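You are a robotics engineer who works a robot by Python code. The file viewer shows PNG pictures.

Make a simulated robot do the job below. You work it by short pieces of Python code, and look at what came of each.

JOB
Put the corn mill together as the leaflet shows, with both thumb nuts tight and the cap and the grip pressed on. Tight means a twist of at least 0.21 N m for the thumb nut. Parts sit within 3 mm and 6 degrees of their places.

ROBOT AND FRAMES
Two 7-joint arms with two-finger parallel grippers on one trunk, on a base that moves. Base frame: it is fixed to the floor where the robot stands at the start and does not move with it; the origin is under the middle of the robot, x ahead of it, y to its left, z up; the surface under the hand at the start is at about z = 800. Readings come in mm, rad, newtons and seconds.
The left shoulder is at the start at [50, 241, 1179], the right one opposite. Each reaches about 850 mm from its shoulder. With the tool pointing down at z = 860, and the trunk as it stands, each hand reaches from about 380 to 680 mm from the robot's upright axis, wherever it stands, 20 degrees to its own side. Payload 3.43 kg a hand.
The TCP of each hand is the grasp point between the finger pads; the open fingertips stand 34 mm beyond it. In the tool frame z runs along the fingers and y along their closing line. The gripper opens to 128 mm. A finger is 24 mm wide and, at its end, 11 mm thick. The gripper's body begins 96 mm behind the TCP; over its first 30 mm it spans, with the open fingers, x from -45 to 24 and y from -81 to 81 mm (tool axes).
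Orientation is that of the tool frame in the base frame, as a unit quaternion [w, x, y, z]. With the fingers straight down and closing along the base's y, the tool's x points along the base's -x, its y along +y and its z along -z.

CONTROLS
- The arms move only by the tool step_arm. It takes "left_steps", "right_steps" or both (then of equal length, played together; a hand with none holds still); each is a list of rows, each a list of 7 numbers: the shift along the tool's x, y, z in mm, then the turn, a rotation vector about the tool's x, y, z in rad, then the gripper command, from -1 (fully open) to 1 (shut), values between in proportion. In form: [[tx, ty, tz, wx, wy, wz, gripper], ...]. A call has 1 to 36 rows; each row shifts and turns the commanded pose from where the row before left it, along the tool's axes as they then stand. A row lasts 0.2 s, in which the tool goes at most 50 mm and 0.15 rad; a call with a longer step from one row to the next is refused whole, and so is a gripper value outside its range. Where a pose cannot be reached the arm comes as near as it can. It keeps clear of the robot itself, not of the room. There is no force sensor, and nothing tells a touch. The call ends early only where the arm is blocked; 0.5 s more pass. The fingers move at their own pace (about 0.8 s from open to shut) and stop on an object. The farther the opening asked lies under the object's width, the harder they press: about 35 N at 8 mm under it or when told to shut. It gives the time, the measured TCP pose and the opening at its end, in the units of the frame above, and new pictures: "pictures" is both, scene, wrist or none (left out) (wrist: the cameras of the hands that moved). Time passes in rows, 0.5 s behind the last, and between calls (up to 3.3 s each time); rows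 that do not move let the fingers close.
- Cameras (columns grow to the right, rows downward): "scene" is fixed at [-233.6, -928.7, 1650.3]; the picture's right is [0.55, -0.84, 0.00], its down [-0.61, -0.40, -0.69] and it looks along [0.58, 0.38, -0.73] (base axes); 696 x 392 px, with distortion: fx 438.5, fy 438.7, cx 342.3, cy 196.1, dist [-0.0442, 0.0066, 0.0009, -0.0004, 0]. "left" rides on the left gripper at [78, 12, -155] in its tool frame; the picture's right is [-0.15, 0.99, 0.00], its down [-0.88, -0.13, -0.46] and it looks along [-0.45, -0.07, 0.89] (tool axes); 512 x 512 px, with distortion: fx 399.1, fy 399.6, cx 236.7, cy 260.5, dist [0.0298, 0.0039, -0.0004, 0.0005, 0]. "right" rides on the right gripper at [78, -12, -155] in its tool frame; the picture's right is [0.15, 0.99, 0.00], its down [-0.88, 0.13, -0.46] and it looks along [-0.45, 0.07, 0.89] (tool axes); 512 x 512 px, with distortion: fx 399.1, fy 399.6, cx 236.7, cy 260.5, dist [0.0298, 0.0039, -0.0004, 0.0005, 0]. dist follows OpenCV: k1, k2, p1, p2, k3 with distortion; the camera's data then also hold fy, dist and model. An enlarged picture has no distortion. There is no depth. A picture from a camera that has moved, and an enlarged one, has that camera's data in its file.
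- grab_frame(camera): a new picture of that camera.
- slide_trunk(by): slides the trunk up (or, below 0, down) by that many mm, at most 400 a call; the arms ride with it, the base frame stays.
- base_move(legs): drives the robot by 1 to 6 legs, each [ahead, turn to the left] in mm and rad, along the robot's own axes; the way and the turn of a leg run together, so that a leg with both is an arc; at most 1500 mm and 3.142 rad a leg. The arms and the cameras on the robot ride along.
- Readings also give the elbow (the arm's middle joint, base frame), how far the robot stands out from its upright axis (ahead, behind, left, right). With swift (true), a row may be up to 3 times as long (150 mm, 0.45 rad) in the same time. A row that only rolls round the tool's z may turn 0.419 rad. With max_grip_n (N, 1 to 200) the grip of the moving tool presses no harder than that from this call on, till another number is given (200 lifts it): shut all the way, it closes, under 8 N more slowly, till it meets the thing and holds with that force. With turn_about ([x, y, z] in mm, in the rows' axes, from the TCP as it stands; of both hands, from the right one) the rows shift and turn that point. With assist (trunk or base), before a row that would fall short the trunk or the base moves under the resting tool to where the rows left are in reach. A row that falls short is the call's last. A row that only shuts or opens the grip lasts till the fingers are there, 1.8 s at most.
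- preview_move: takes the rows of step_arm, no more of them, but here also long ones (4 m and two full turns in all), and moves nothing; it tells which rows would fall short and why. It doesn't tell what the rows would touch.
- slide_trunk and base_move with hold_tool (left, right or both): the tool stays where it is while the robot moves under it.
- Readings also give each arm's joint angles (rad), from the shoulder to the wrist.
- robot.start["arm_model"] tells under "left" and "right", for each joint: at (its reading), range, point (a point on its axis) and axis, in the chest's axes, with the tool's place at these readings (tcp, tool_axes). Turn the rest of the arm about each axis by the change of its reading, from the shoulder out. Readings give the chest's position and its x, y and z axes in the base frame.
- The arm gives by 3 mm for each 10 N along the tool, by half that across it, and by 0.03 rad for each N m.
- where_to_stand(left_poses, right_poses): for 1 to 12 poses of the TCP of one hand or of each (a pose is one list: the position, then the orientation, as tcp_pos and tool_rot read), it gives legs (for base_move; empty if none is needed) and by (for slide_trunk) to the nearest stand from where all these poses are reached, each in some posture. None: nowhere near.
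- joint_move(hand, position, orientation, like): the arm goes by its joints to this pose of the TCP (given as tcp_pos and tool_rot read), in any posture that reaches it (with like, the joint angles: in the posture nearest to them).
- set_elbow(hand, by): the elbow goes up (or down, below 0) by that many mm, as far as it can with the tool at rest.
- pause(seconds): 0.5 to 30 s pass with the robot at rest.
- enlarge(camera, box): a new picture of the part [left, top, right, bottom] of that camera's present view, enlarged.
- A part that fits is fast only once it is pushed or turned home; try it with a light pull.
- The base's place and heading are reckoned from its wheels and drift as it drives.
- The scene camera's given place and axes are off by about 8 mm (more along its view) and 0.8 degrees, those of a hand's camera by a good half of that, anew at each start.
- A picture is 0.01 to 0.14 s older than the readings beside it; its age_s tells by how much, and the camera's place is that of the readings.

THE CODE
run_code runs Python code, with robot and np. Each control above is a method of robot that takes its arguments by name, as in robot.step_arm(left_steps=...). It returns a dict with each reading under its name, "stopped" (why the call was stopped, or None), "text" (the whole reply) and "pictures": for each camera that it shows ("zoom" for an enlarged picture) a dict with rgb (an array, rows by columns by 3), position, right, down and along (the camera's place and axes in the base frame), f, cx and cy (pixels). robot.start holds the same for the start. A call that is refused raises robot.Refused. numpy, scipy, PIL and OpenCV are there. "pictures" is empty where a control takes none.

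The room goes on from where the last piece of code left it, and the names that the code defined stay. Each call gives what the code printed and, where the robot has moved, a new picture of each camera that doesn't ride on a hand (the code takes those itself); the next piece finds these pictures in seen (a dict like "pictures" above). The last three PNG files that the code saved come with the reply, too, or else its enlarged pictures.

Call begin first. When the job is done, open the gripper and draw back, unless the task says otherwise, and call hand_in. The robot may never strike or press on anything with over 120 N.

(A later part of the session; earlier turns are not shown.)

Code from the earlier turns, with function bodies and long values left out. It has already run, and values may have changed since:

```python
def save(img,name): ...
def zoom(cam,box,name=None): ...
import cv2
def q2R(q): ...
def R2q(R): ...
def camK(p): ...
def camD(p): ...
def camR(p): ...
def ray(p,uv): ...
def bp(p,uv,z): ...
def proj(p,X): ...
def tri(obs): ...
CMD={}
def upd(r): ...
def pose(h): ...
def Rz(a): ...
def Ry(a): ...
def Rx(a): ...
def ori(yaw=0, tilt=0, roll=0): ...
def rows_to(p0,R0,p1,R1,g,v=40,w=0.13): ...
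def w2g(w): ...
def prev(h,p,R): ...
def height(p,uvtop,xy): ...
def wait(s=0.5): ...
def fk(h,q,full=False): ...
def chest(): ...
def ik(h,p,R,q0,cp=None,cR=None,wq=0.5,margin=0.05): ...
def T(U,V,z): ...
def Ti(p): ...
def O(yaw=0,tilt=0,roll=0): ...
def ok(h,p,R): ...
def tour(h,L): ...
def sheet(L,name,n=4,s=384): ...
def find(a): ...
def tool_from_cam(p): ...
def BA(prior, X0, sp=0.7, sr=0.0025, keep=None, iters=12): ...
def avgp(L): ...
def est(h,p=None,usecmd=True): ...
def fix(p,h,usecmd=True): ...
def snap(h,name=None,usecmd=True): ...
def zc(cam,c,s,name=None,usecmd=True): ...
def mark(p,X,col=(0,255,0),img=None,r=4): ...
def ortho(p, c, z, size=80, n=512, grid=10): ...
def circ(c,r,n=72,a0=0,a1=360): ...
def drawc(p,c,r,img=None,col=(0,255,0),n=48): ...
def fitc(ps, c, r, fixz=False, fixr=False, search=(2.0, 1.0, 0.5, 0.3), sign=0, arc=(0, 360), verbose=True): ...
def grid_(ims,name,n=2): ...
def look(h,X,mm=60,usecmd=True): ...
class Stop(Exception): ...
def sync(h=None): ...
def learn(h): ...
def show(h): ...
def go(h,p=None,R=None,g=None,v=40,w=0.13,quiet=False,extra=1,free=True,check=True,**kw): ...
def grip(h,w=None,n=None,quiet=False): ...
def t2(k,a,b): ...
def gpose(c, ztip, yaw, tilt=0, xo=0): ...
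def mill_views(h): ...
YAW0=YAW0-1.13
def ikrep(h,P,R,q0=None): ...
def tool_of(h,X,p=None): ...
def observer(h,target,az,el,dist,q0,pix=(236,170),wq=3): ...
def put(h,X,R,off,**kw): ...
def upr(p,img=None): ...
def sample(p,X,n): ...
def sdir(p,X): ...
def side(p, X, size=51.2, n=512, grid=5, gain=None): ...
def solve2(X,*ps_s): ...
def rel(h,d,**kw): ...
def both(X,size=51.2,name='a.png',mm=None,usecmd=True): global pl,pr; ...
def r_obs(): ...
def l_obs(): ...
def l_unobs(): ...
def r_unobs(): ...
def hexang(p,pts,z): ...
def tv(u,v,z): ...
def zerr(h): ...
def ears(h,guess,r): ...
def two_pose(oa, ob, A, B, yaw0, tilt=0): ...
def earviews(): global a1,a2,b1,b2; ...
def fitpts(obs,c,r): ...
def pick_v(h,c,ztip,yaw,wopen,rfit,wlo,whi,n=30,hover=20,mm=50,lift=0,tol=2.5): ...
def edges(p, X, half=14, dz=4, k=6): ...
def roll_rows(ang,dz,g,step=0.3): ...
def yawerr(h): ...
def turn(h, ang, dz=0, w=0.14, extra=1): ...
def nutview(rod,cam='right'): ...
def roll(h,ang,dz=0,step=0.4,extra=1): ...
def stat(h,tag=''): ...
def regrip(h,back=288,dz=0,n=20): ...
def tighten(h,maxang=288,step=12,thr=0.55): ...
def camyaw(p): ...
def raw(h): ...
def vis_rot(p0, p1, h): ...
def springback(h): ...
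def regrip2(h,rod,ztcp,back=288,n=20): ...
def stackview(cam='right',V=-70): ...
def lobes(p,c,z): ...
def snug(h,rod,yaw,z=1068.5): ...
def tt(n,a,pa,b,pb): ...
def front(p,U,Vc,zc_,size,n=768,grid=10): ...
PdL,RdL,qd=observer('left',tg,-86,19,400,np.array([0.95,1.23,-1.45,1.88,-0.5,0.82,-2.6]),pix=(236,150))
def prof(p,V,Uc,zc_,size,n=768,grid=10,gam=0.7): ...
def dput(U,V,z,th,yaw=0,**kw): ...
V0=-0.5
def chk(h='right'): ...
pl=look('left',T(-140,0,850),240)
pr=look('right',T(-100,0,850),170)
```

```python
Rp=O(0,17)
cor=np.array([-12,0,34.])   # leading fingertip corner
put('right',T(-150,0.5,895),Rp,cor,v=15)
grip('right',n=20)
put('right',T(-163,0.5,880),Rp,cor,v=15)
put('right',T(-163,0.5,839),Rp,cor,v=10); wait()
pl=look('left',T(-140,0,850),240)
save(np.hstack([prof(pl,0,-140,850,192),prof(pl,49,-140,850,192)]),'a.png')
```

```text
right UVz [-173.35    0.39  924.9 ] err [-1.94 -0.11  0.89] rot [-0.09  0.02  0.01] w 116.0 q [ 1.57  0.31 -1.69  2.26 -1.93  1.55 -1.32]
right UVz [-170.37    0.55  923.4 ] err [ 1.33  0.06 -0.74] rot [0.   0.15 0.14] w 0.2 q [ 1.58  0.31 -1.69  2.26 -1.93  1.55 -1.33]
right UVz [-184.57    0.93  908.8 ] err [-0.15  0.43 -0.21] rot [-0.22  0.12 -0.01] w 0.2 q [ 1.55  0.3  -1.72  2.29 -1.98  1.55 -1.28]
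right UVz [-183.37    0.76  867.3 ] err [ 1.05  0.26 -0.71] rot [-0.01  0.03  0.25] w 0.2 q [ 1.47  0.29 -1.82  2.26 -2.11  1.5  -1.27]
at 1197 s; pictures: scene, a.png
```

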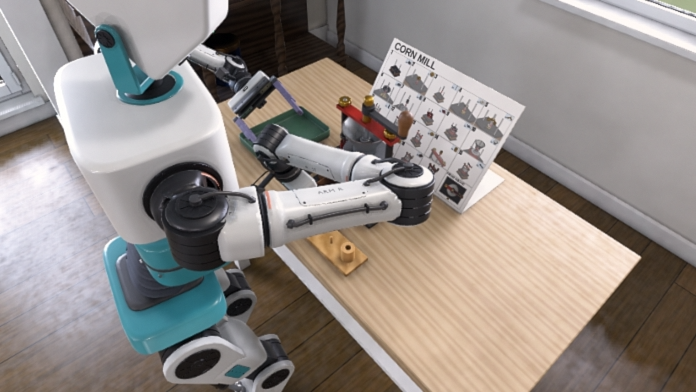

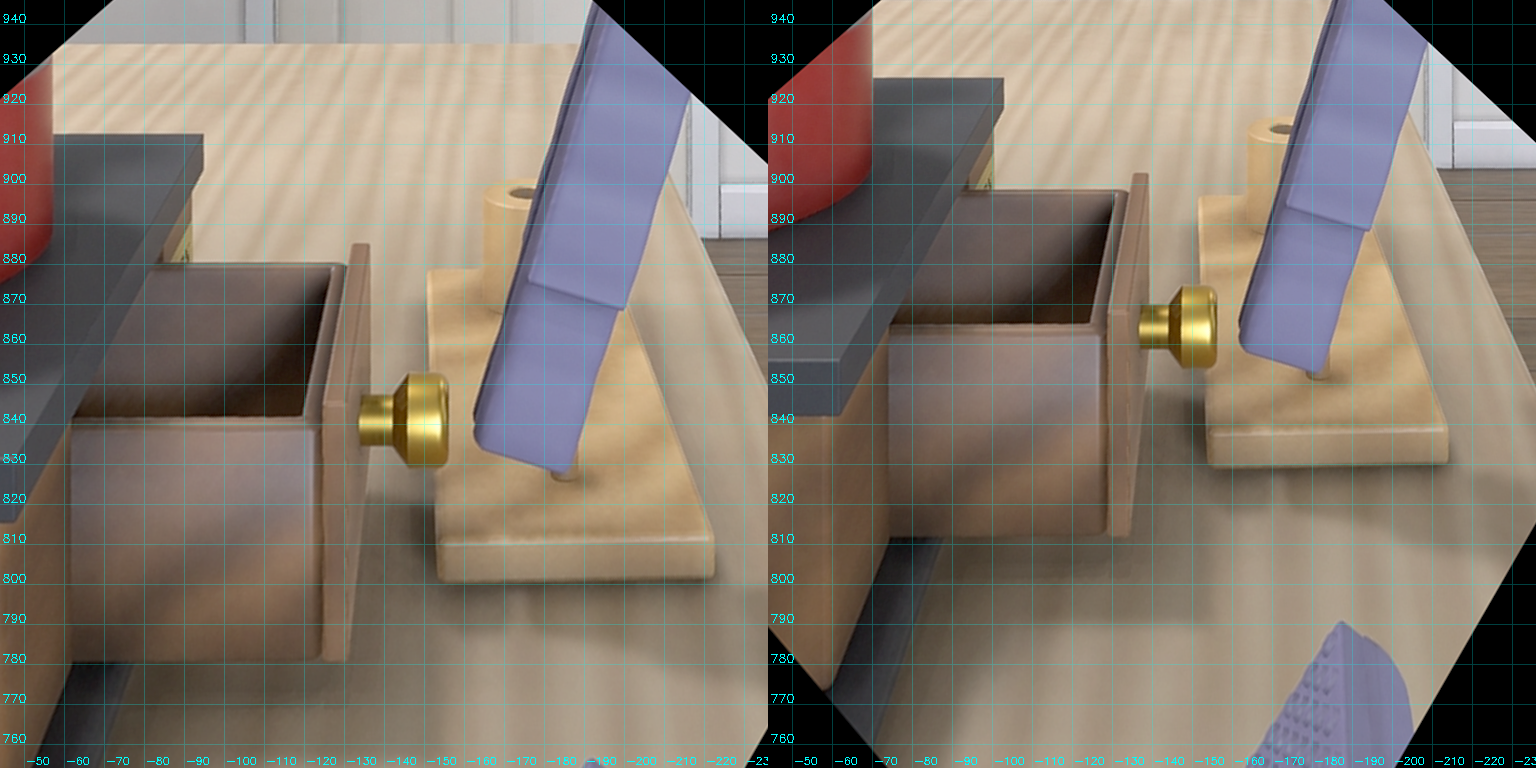

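```python
for U in (-150,-135,-120,-112,-105):
    put('right',T(U,0.5,839),O(0,17+3*(U+163)/58),cor,v=5,free=False)
    if chk()>2.8: print('contact?'); break
wait()
pl=look('left',T(-100,0,850),150)
pr=look('right',T(-85,0,850),150)
save(np.hstack([prof(pl,49,-100,850,128),cv2.resize(upr(pr),(768,768))]),'a.png')
```

```text
right UVz [-171.82   -1.24  868.2 ] err [-0.07 -1.74  0.45] rot [-0.12 -0.01  0.1 ] w 0.2 q [ 1.48  0.29 -1.82  2.22 -2.11  1.48 -1.3 ]
right UVz [-156.48    0.5   868.  ] err [ 0.66 -0.    0.54] rot [-0.02  0.19 -0.01] w 0.2 q [ 1.48  0.3  -1.82  2.19 -2.11  1.47 -1.33]
right UVz [-140.98    0.61  866.8 ] err [ 1.55  0.11 -0.35] rot [ 0.08  0.27 -0.01] w 0.2 q [ 1.49  0.3  -1.82  2.15 -2.12  1.44 -1.37]
right UVz [-133.86   -0.51  867.  ] err [ 0.87 -1.01  0.01] rot [0.03 0.09 0.08] w 0.2 q [ 1.49  0.3  -1.82  2.14 -2.13  1.44 -1.38]
right UVz [-126.42    1.49  867.  ] err [1.48 0.99 0.15] rot [-0.18  0.08  0.27] w 0.2 q [ 1.49  0.3  -1.82  2.11 -2.13  1.43 -1.4 ]
at 1202 s; pictures: scene, a.png
```

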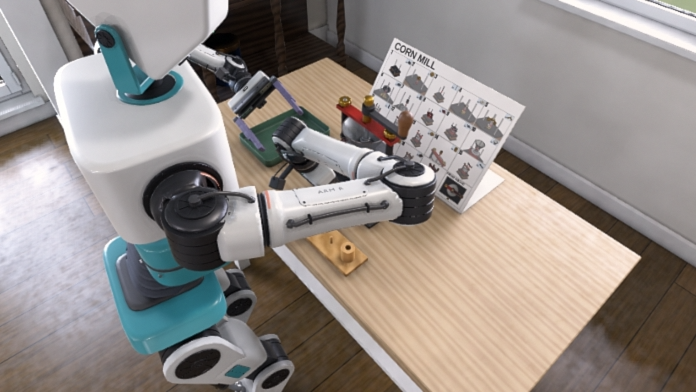

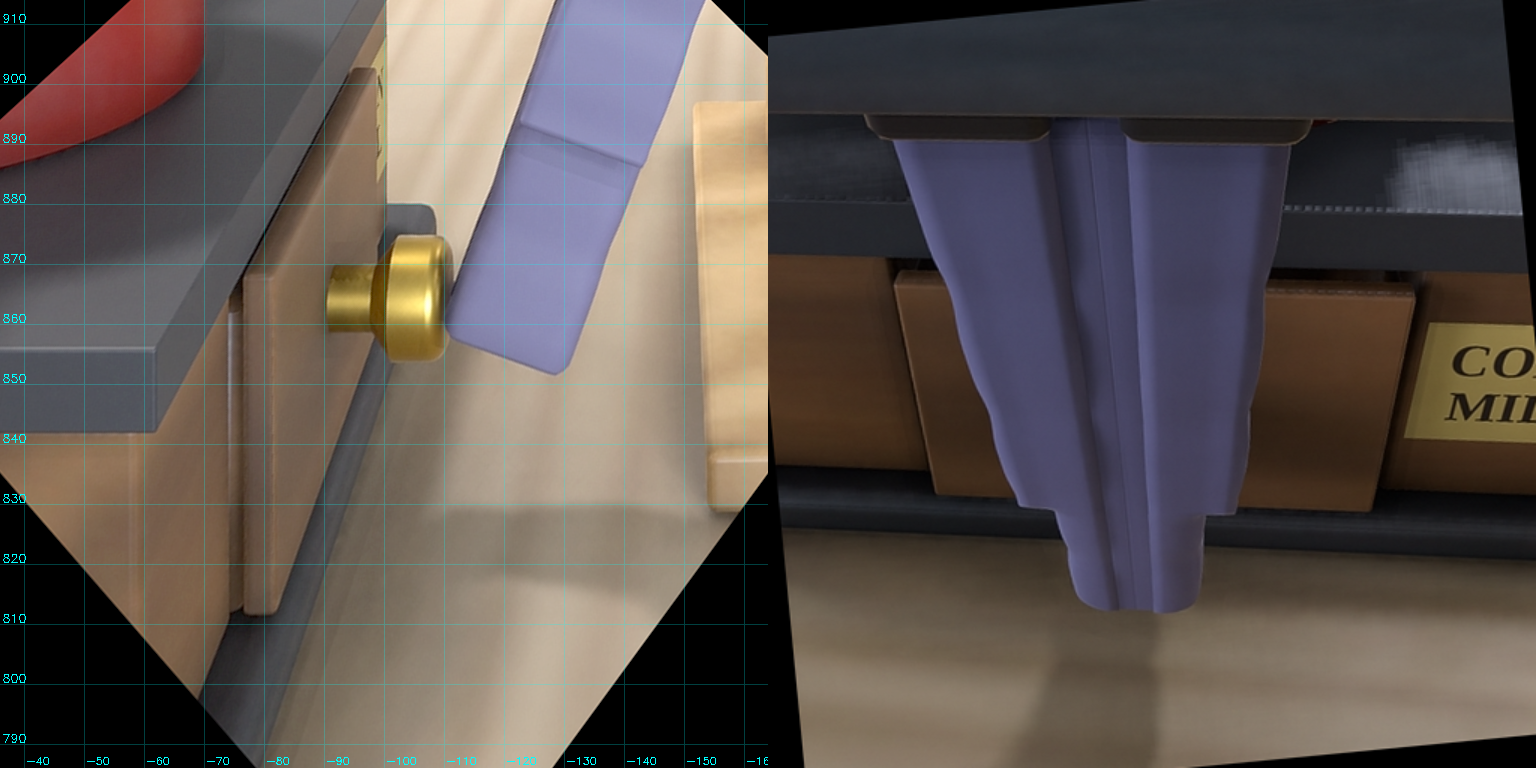

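```python
ims=[]
for U in (-103,-101,-99):
    put('right',T(U,0.5,839),O(0,20),cor,v=2,free=False)
    pl=look('left',T(-85,40,835),70)
    ims.append(prof(pl,49,-85,830,51.2,512,grid=5))
    if (Rz(-YAW0)@(pose('right')[0]-CMD['right'][0]))[0]<-1.8: print('contact?'); break
grid_(ims,'a.png',3)
```

```text
right UVz [-125.06   -0.29  867.7 ] err [ 0.84 -0.79  0.85] rot [-0.14  0.08  0.05] w 0.2 q [ 1.49  0.3  -1.82  2.11 -2.13  1.43 -1.4 ]
right UVz [-123.61    0.45  867.4 ] err [ 0.29 -0.05  0.55] rot [-0.16  0.08  0.16] w 0.2 q [ 1.49  0.3  -1.82  2.1  -2.12  1.42 -1.41]
right UVz [-123.25   -0.07  866.7 ] err [-1.34 -0.57 -0.15] rot [-0.18  0.19  0.16] w 0.2 q [ 1.49  0.3  -1.82  2.1  -2.12  1.42 -1.41]
at 1204 s; pictures: scene, a.png
```

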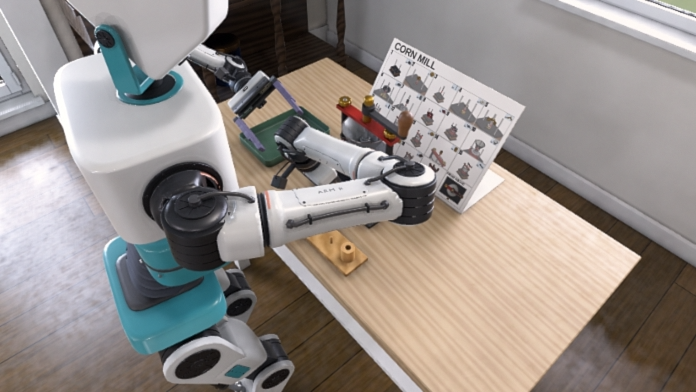

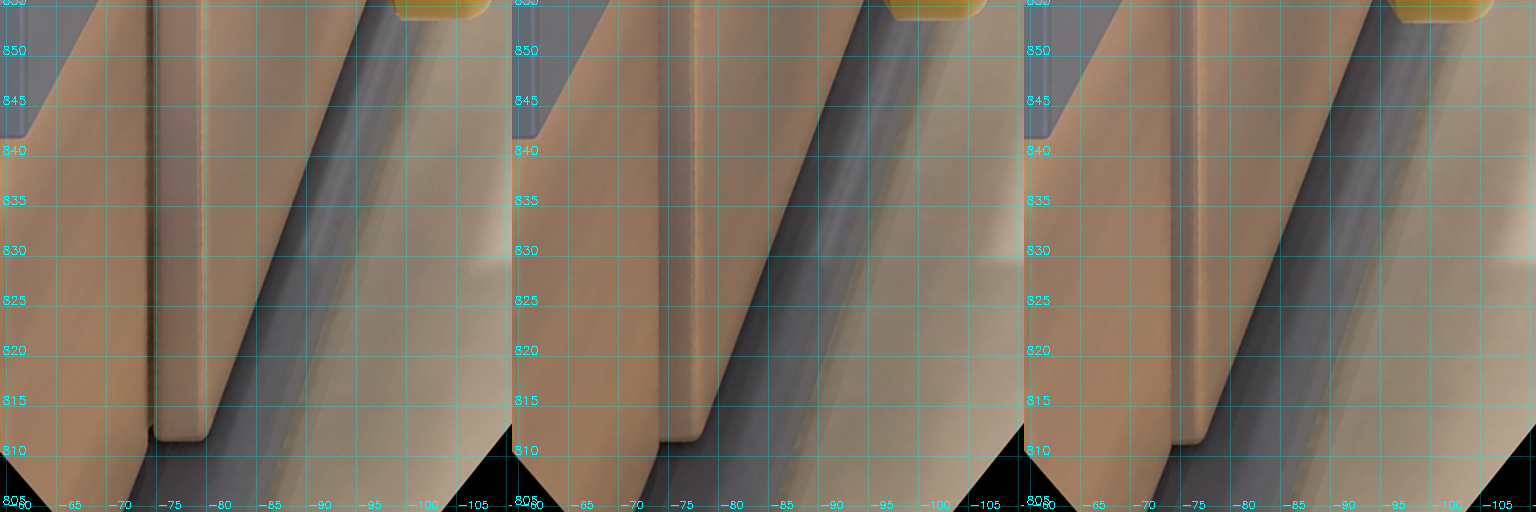

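```python
put('right',T(-115,0.5,839),O(0,20),cor,v=8,free=False)
put('right',T(-125,0.5,890),O(0,12),cor,v=15)
grip('right',125); wait()
pr=look('right',T(-77,0,840),140)
pl=look('left',T(-85,0,845),130)
save(np.hstack([front(pr,-76,0,840,128),prof(pl,49,-90,850,102.4)]),'a.png')
save(ortho(pr,(-80,0),812,128,1024,grid=5),'b.png')
print(Ti(pr['position']))
```

```text
right UVz [-136.9     0.57  866.6 ] err [ 1.01  0.07 -0.25] rot [-0.26 -0.05  0.14] w 0.2 q [ 1.49  0.3  -1.83  2.14 -2.14  1.44 -1.36]
right UVz [-142.58    0.04  920.9 ] err [ 1.23 -0.46  0.14] rot [ 0.21 -0.04  0.24] w 0.2 q [ 1.58  0.33 -1.67  2.11 -1.82  1.49 -1.5 ]
right UVz [-143.76   -0.21  920.7 ] err [-0.13 -0.64 -0.08] rot [ 0.18 -0.03  0.21] w 124.7 q [ 1.58  0.32 -1.67  2.11 -1.83  1.49 -1.49]
[-242.93   -9.18 1048.63]
at 1208 s; pictures: scene, a.png, b.png
```

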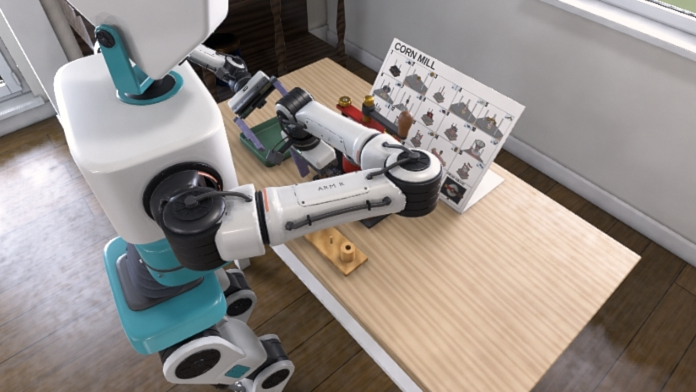

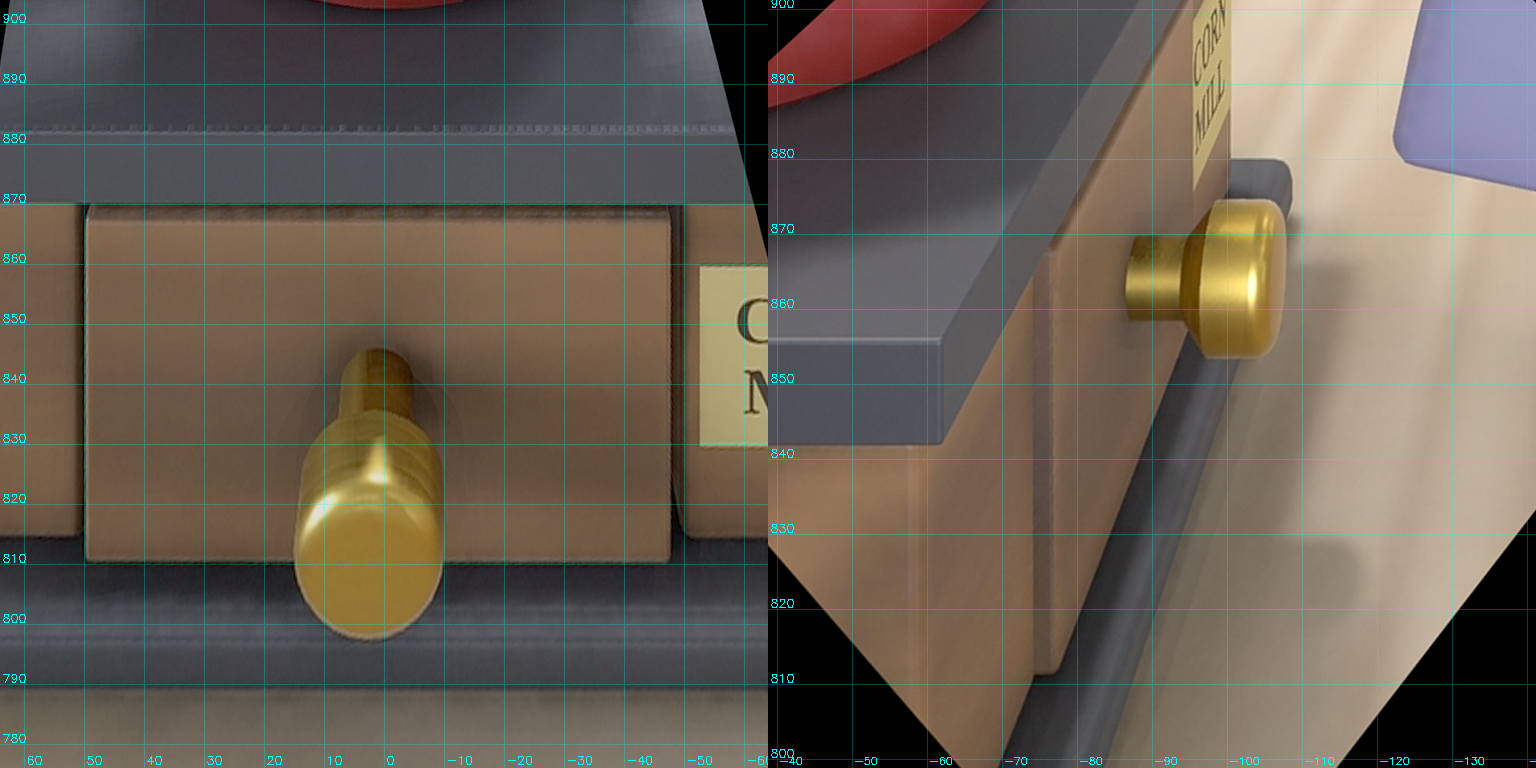

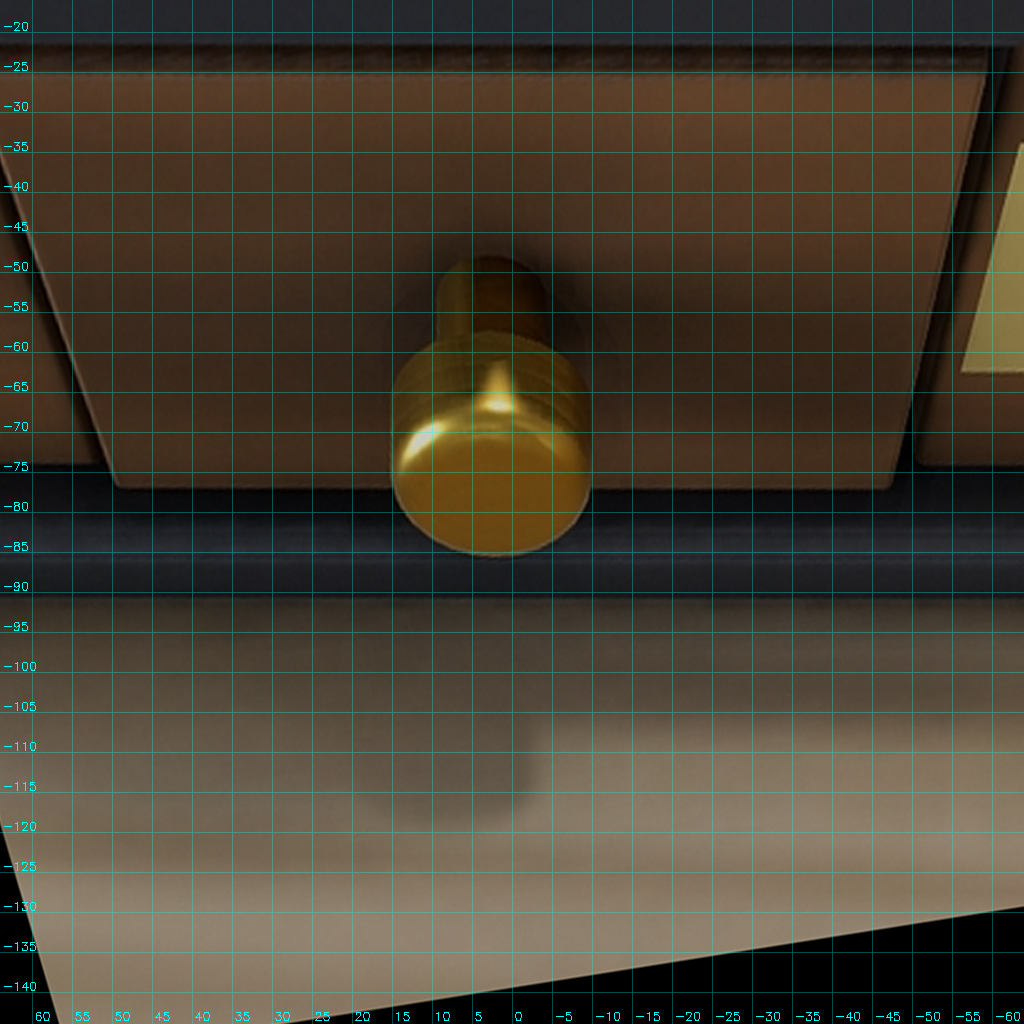

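```python
go('right',T(-150,-60,980),O(0,10))
go('right',T(-120,-220,980),O(5,20))
go('right',T(-40,-240,940),O(0,35)); wait()
p=snap('right')
save(upr(p),'a.png')
print(Ti(p['position']))
save(p['rgb'],'b.png')
```

```text
right UVz [-150.83  -59.68  979.6 ] err [-0.83  0.32 -0.4 ] rot [ 0.19  0.06 -0.19] w 124.7 q [ 1.68  0.55 -1.56  2.21 -1.63  1.56 -1.63]
right UVz [-120.82 -219.13  981.3 ] err [-0.82  0.87  1.3 ] rot [0.12 0.23 0.02] w 124.7 q [ 1.63  1.16 -1.54  2.31 -1.78  1.4  -2.21]
right UVz [ -40.75 -241.16  940.5 ] err [-0.75 -1.16  0.5 ] rot [-0.03  0.32  0.02] w 124.7 q [ 1.48  1.13 -1.64  2.19 -2.21  1.14 -2.08]
[-180.99 -249.46 1020.26]
at 1212 s; pictures: scene, a.png, b.png
```

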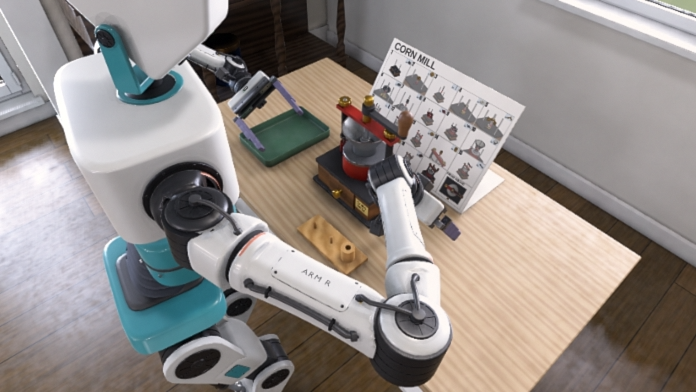

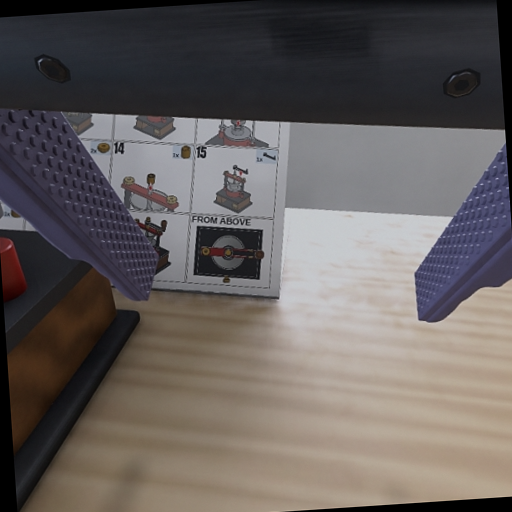

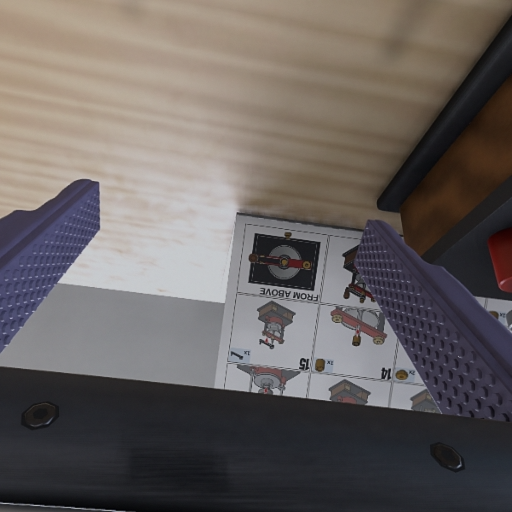

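```python
z=zc('right',(284,262),96)
im=z['rgb'][::-1,::-1]
im=(255*(im/255.)**0.6).astype(np.uint8)
save(cv2.resize(im,(1024,1024),interpolation=cv2.INTER_CUBIC),'a.png')
```

```text
at 1212 s; pictures: a.png
```

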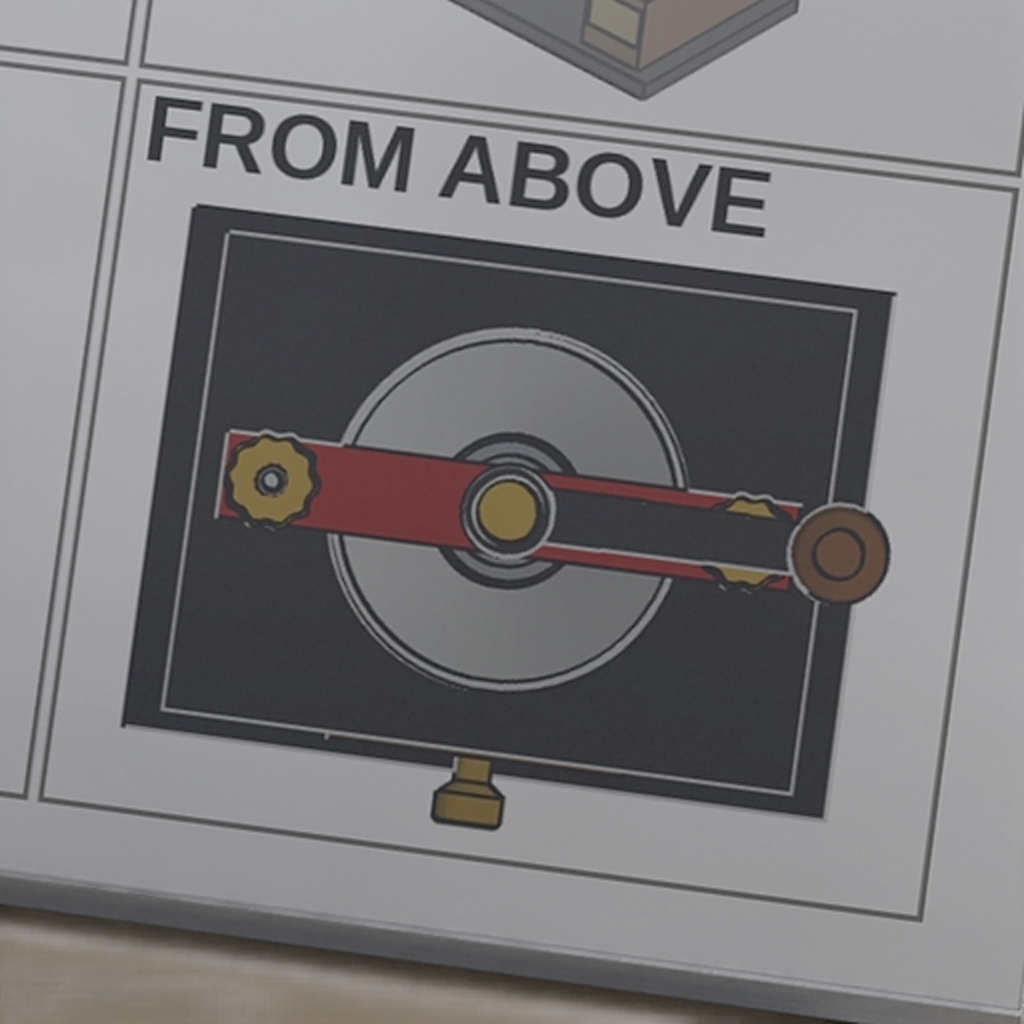

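```python
big=cv2.resize(im,(1024,1024),interpolation=cv2.INTER_CUBIC)
src=np.float32([[231,232],[856,311],[792,793],[163,709]])
k=4.
dst=np.float32([[512-103*k,400-77*k],[512+103*k,400-77*k],[512+103*k,400+77*k],[512-103*k,400+77*k]])
H=cv2.getPerspectiveTransform(src,dst)
def hv(u,v): q=H@np.array([u,v,1.]); q=q[:2]/q[2]; return np.round([-(q[1]-400)/k,-(q[0]-512)/k],1)
for n,q in dict(knobfront=(466,828),stem=(476,756),tick=(327,740),baseBL=(123,724),baseBR=(824,818),cap=(508,511),nutL=(271,481),grip=(839,553),hopL=(505,691),hopT=(520,327)).items(): print(n,hv(*q))
r=cv2.warpPerspective(big,H,(1024,900),flags=cv2.INTER_CUBIC)
save(cv2.resize(r[660:860,262:762],None,fx=3,fy=3,interpolation=cv2.INTER_CUBIC),'a.png')
```

```text
knobfront [-101.6   -0.2]
stem [-78.6  -0.2]
tick [-79.9  48.5]
baseBL [-83.4 115.3]
baseBR [ -83.5 -114.3]
cap [-0.3  0.3]
nutL [-0.6 78.4]
grip [   0.  -107.8]
hopL [-57.1  -6.7]
hopT [58.4  4.7]
at 1212 s; pictures: a.png
```

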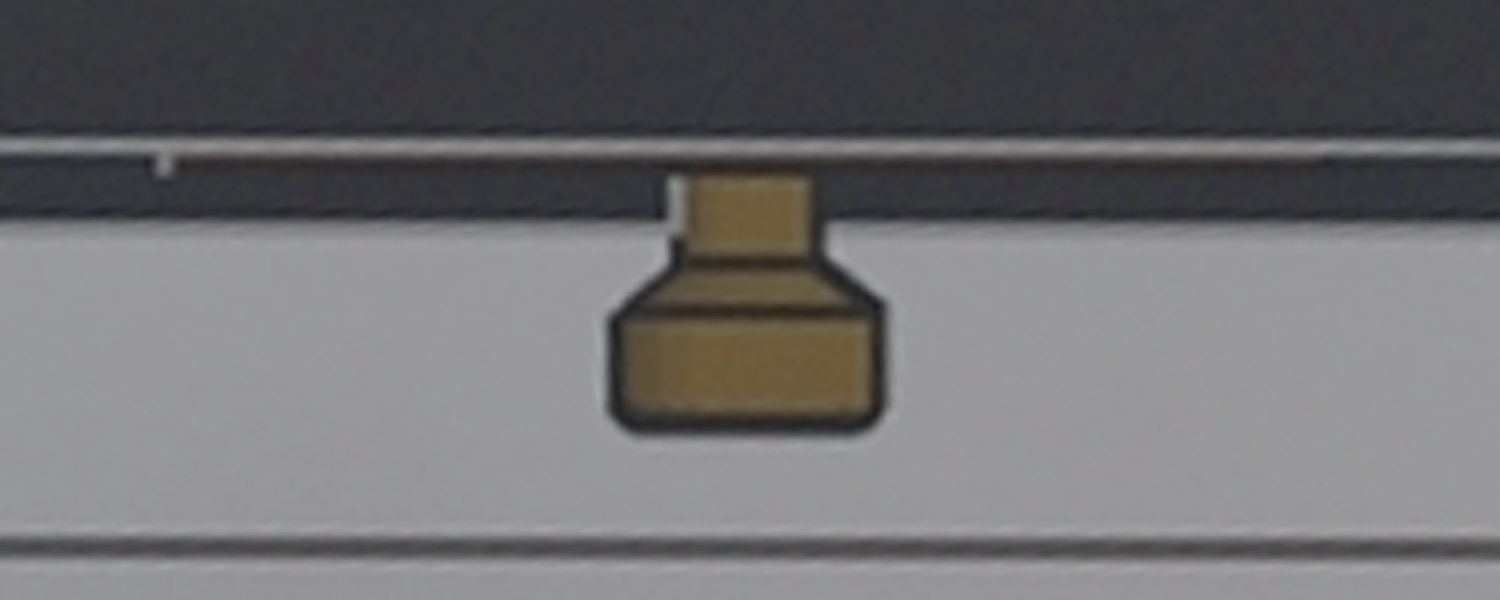

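```python
go('right',T(-120,-220,980),O(5,15),quiet=True)
go('right',T(-150,-60,980),O(0,10),quiet=True,g=w2g(45))
Rk=O(0,20); tipc=np.array([0,0,34.])
put('right',T(-115,0.8,885),Rk,tipc,v=25)
put('right',T(-98.5,0.8,834),Rk,tipc,v=10); wait()
pr=look('right',T(-90,0,840),70)
pl=look('left',T(-85,40,835),70)
grid_([upr(pr),prof(pl,49,-85,830,51.2,512,grid=5),prof(look('left',T(-95,0,845),80),0,-95,845,64,512,grid=5)],'a.png',3)
```

```text
right UVz [-125.49    0.1   916.9 ] err [ 1.14 -0.7  -0.05] rot [-0.03 -0.01  0.18] w 51.4 q [ 1.58  0.32 -1.72  2.15 -2.    1.49 -1.42]
right UVz [-108.72    0.17  866.2 ] err [ 1.41 -0.63  0.25] rot [-0.27  0.07  0.14] w 44.9 q [ 1.49  0.3  -1.81  2.05 -2.12  1.41 -1.45]
at 1220 s; pictures: scene, a.png
```

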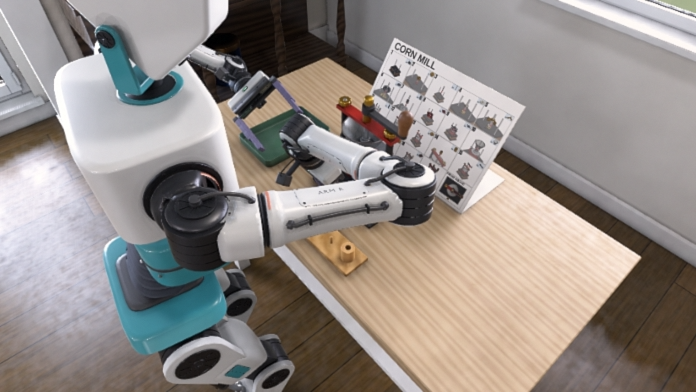

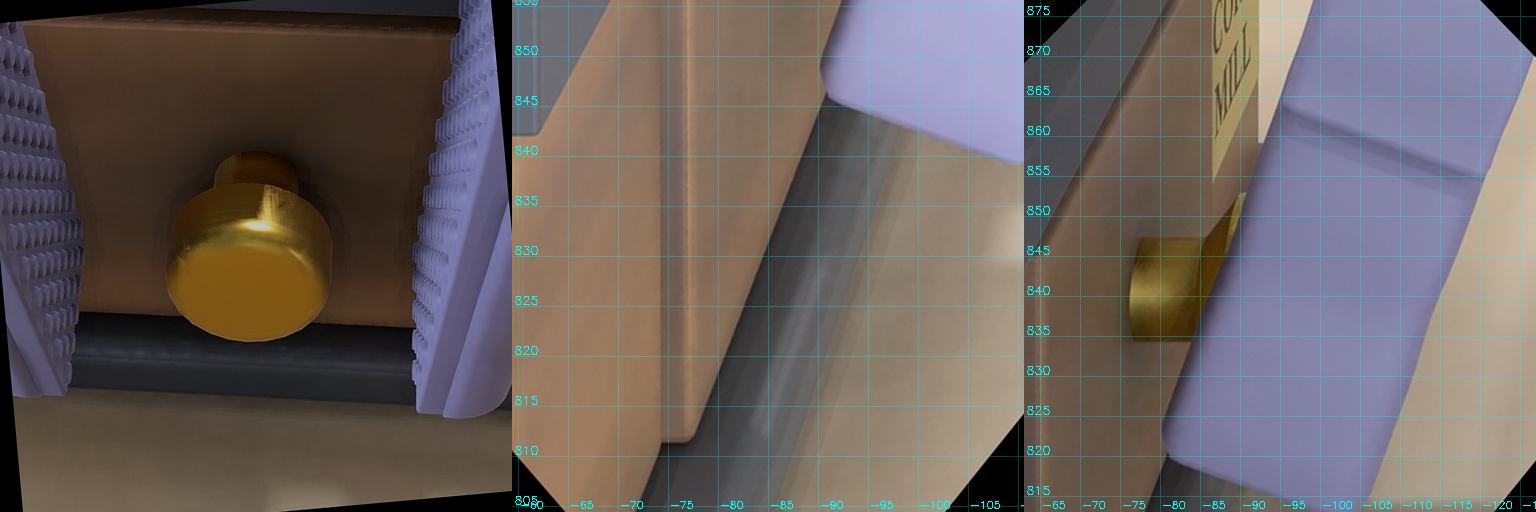

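```python
def pv(): return prof(look('left',T(-85,40,835),70),49,-85,830,51.2,512,grid=5)
grip('right',n=10); wait()
a=pv()
rel('right',tv(-1.7,-0.2,0),v=1.5); wait()
b=pv()
grip('right',45); wait()
c=pv()
grid_([a,b,c],'a.png',3)
```

```text
right UVz [-109.71    0.71  865.7 ] err [ 0.2   0.01 -0.29] rot [-0.1   0.07  0.03] w 21.4 q [ 1.49  0.3  -1.81  2.06 -2.12  1.41 -1.45]
right UVz [-110.45    0.39  866.2 ] err [ 1.17 -0.12  0.21] rot [-0.1   0.07  0.03] w 21.4 q [ 1.49  0.3  -1.81  2.06 -2.12  1.41 -1.45]
right UVz [-110.55    0.36  866.1 ] err [ 1.07 -0.14  0.11] rot [-0.1   0.07  0.03] w 45.4 q [ 1.49  0.3  -1.81  2.06 -2.12  1.41 -1.45]
at 1225 s; pictures: scene, a.png
```

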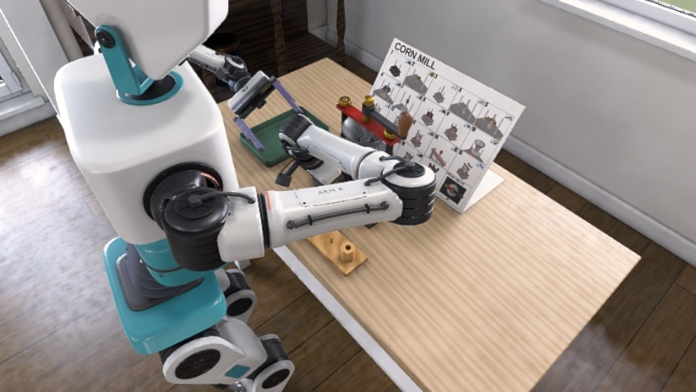

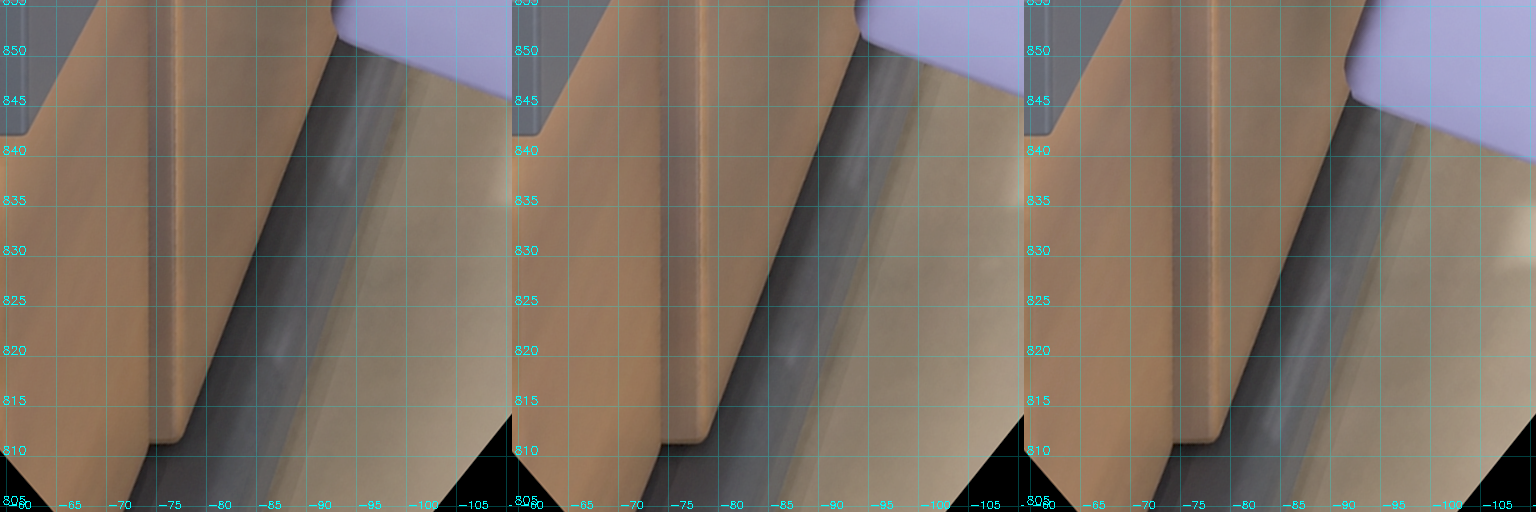

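```python
put('right',T(-120,0.8,890),Rk,tipc,v=15,quiet=True)
go('right',T(-150,-60,980),O(0,10),g=-1,quiet=True)
go('right',T(-130,-220,1000),O(10,15),quiet=True)
go('right',T(-100,-230,1140),O(20,20),quiet=True)
go('left',PdL+[0,0,150],RdL,quiet=True)
go('left',T(-90,230,1100),O(-20,10),quiet=True)
go('left',T(-40,60,1190),O(-20,0),quiet=True)
go('left',T(10,-20,1190),O(-10,0)); wait()
p=look('left',T(0,-50,1070),260)
save(np.hstack([ortho(p,(0,-50),1090,220,768),cv2.resize(upr(snap('left')),(768,768))]),'a.png')
```

```text
left UVz [   9.77  -20.88 1189.2 ] err [-0.23 -0.88 -0.8 ] rot [0.23 0.01 0.18] w 127.4 q [ 2.09 -0.08 -1.63  0.78 -1.13  1.87 -2.26]
at 1239 s; pictures: scene, a.png
```

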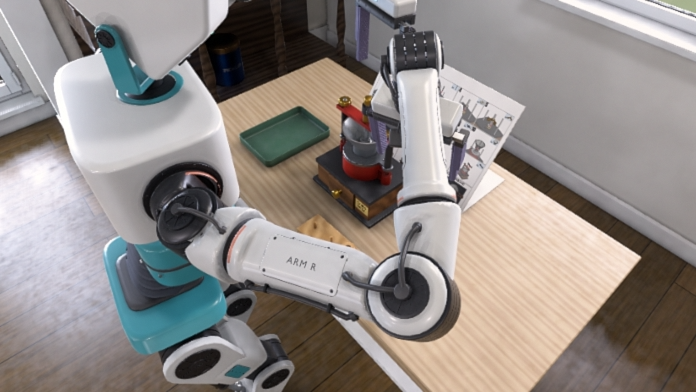

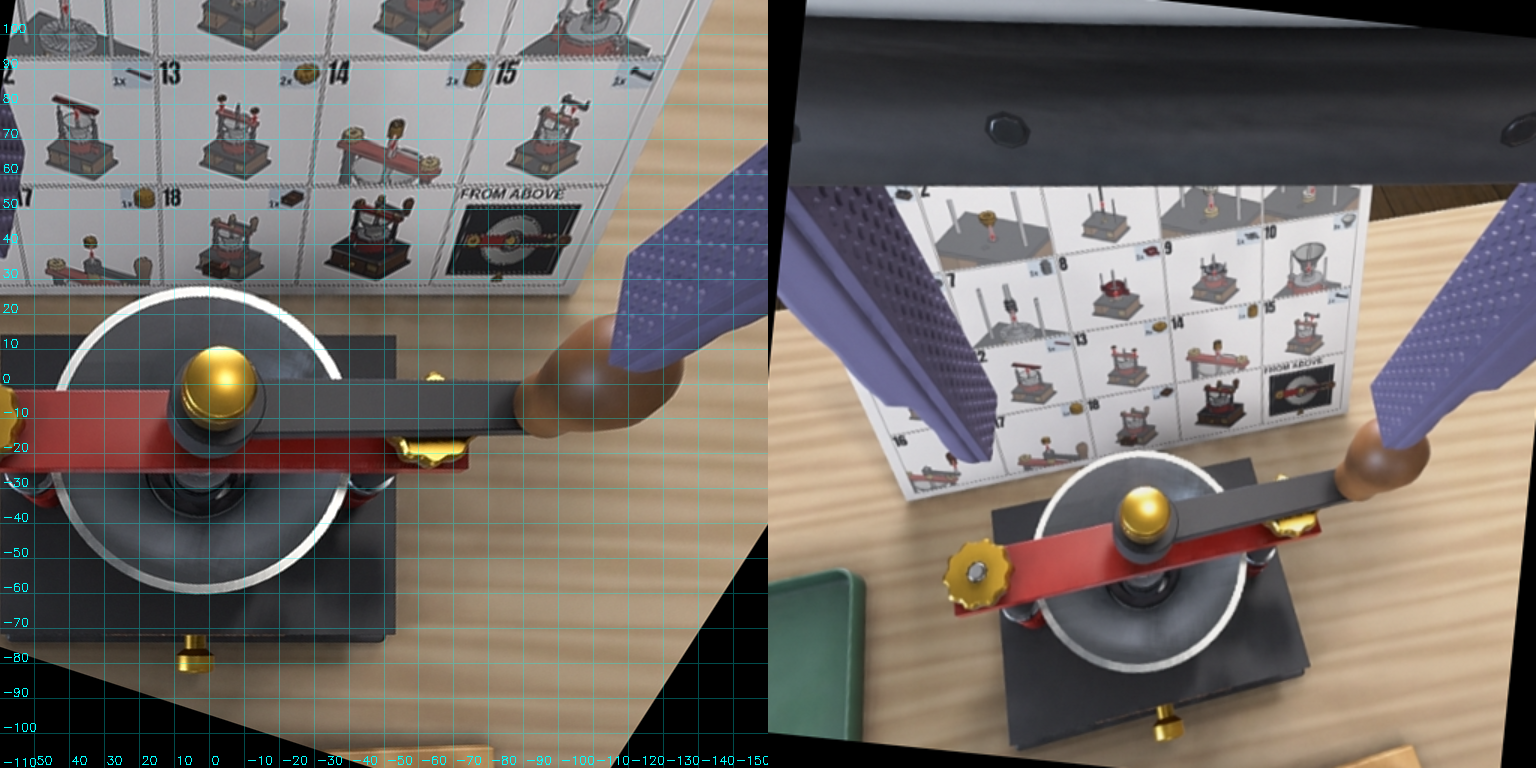

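```python
pA=look('left',T(0,0,1060),200)
go('left',T(-60,-10,1180),O(-10,10),quiet=True); wait()
pB=look('left',T(0,0,1060),200)
save(np.hstack([ortho(pA,(0,0),1044,192,768),ortho(pB,(0,0),1044,192,768)]),'a.png')
c,r=fitc([pA,pB],T(0,-2.5,1091.5),10.0)
c2,r2=fitc([pA,pB],T(0,0,1005),58,search=(4,2,1,.5))
print(Ti(pA['position']),Ti(pB['position']))
```

```text
circle [   0.23   -2.97 1091.2 ] r 10.07 mad 0.026 n 178
circle [   0.3     0.53 1005.46] r 58.65 mad 0.068 n 133
[ -65.05    7.11 1342.87] [-160.76   21.24 1316.33]
at 1241 s; pictures: scene, a.png
```

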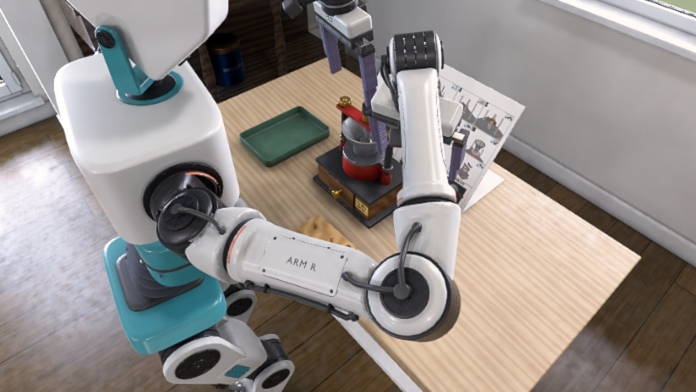

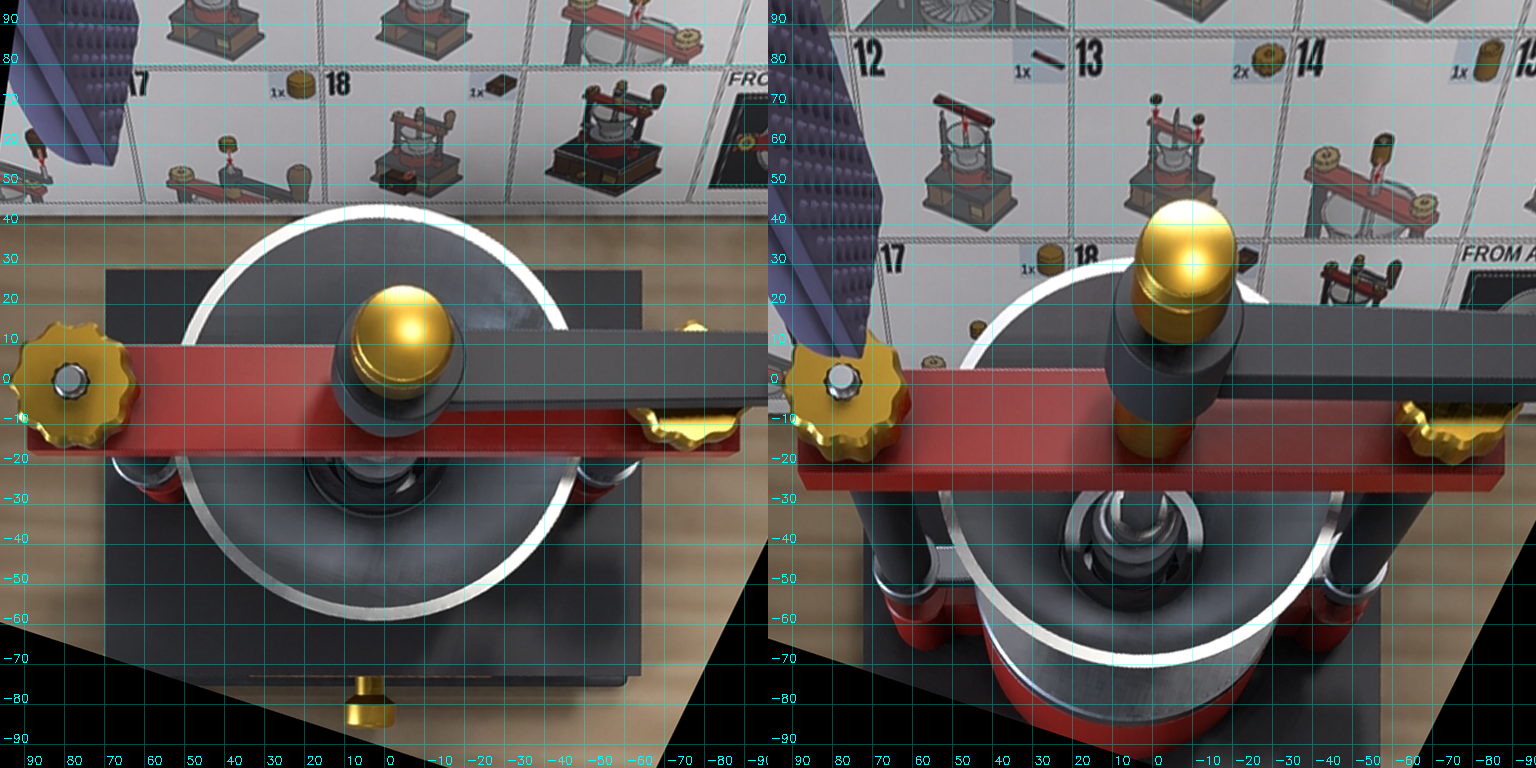

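```python
go('right',T(-130,-290,1120),O(20,15),quiet=True)
CT=T(0.2,-2.9,1091.3)
Rc=O(0,0)
P,R=gpose(CT,1080.5,0,0,0)
go('left',P+[0,0,50],R,g=w2g(50),quiet=True)
go('left',P,R,v=12); wait()
def capm(tag=''):
    p=look('left',T(0,-1,1091),50); c,r=fitc([p],capm.c,10.05,fixz=True,search=(2,1,.5,.3),verbose=False); capm.c=c
    print(tag,'cap',Ti(c).round(2),round(r,2),'tool',tool_of('left',c,p).round(2)); return drawc(p,c,r)
capm.c=CT.copy()
a=capm('before')
save(a,'a.png')
```

```text
left UVz [  -0.67   -2.91 1113.4 ] err [-0.87 -0.01 -1.1 ] rot [ 0.23  0.03 -0.27] w 49.6 q [ 2.02  0.09 -1.71  1.14 -1.12  1.67 -1.95]
before cap [  -0.37   -2.73 1091.3 ] 9.97 tool [ 0.01  0.13 22.89]
at 1245 s; pictures: scene, a.png
```

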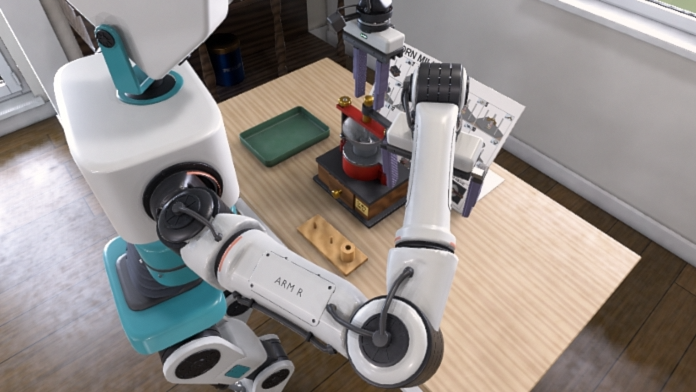

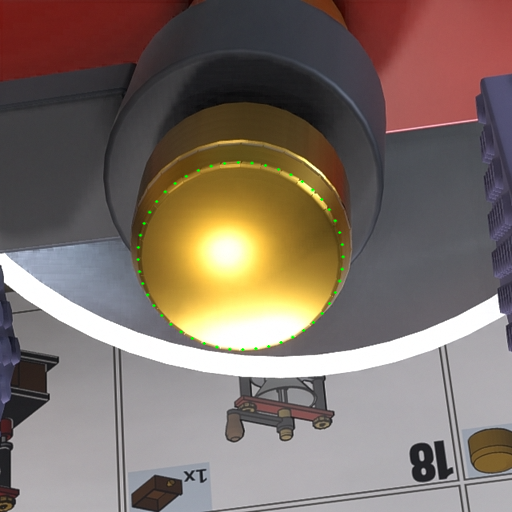

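```python
grip('left',n=12); wait()
a=capm('held')
rel('left',tv(0,3.3,0),v=1.5); wait(1)
capm.c=capm.c+tv(0,3,0)
b=capm('moved')
grip('left',50); wait(2)
capm.c=capm.c-tv(0,1.5,0)
c_=capm('released')
grid_([a,b,c_],'a.png',3)
```

```text
left UVz [  -0.76   -2.63 1113.7 ] err [-0.83  0.28 -0.63] rot [ 0.18  0.14 -0.11] w 21.5 q [ 2.02  0.09 -1.71  1.14 -1.12  1.67 -1.95]
held cap [  -0.29   -3.49 1091.3 ] 10.2 tool [-0.05 -0.75 22.92]
left UVz [   0.14   -0.38 1115.2 ] err [ 0.07 -0.77  0.87] rot [-0.15 -0.02 -0.23] w 21.5 q [ 2.02  0.1  -1.71  1.16 -1.12  1.67 -1.95]
moved cap [  -0.82   -0.1  1091.3 ] 11.07 tool [ 0.92  0.08 23.53]
left UVz [   0.93    0.48 1114.6 ] err [0.86 0.08 0.26] rot [-0.02 -0.12 -0.11] w 50.3 q [ 2.02  0.1  -1.71  1.15 -1.12  1.67 -1.95]
released cap [  -1.46   -2.29 1091.3 ] 10.84 tool [ 1.89 -2.71 23.07]
at 1254 s; pictures: scene, a.png
```

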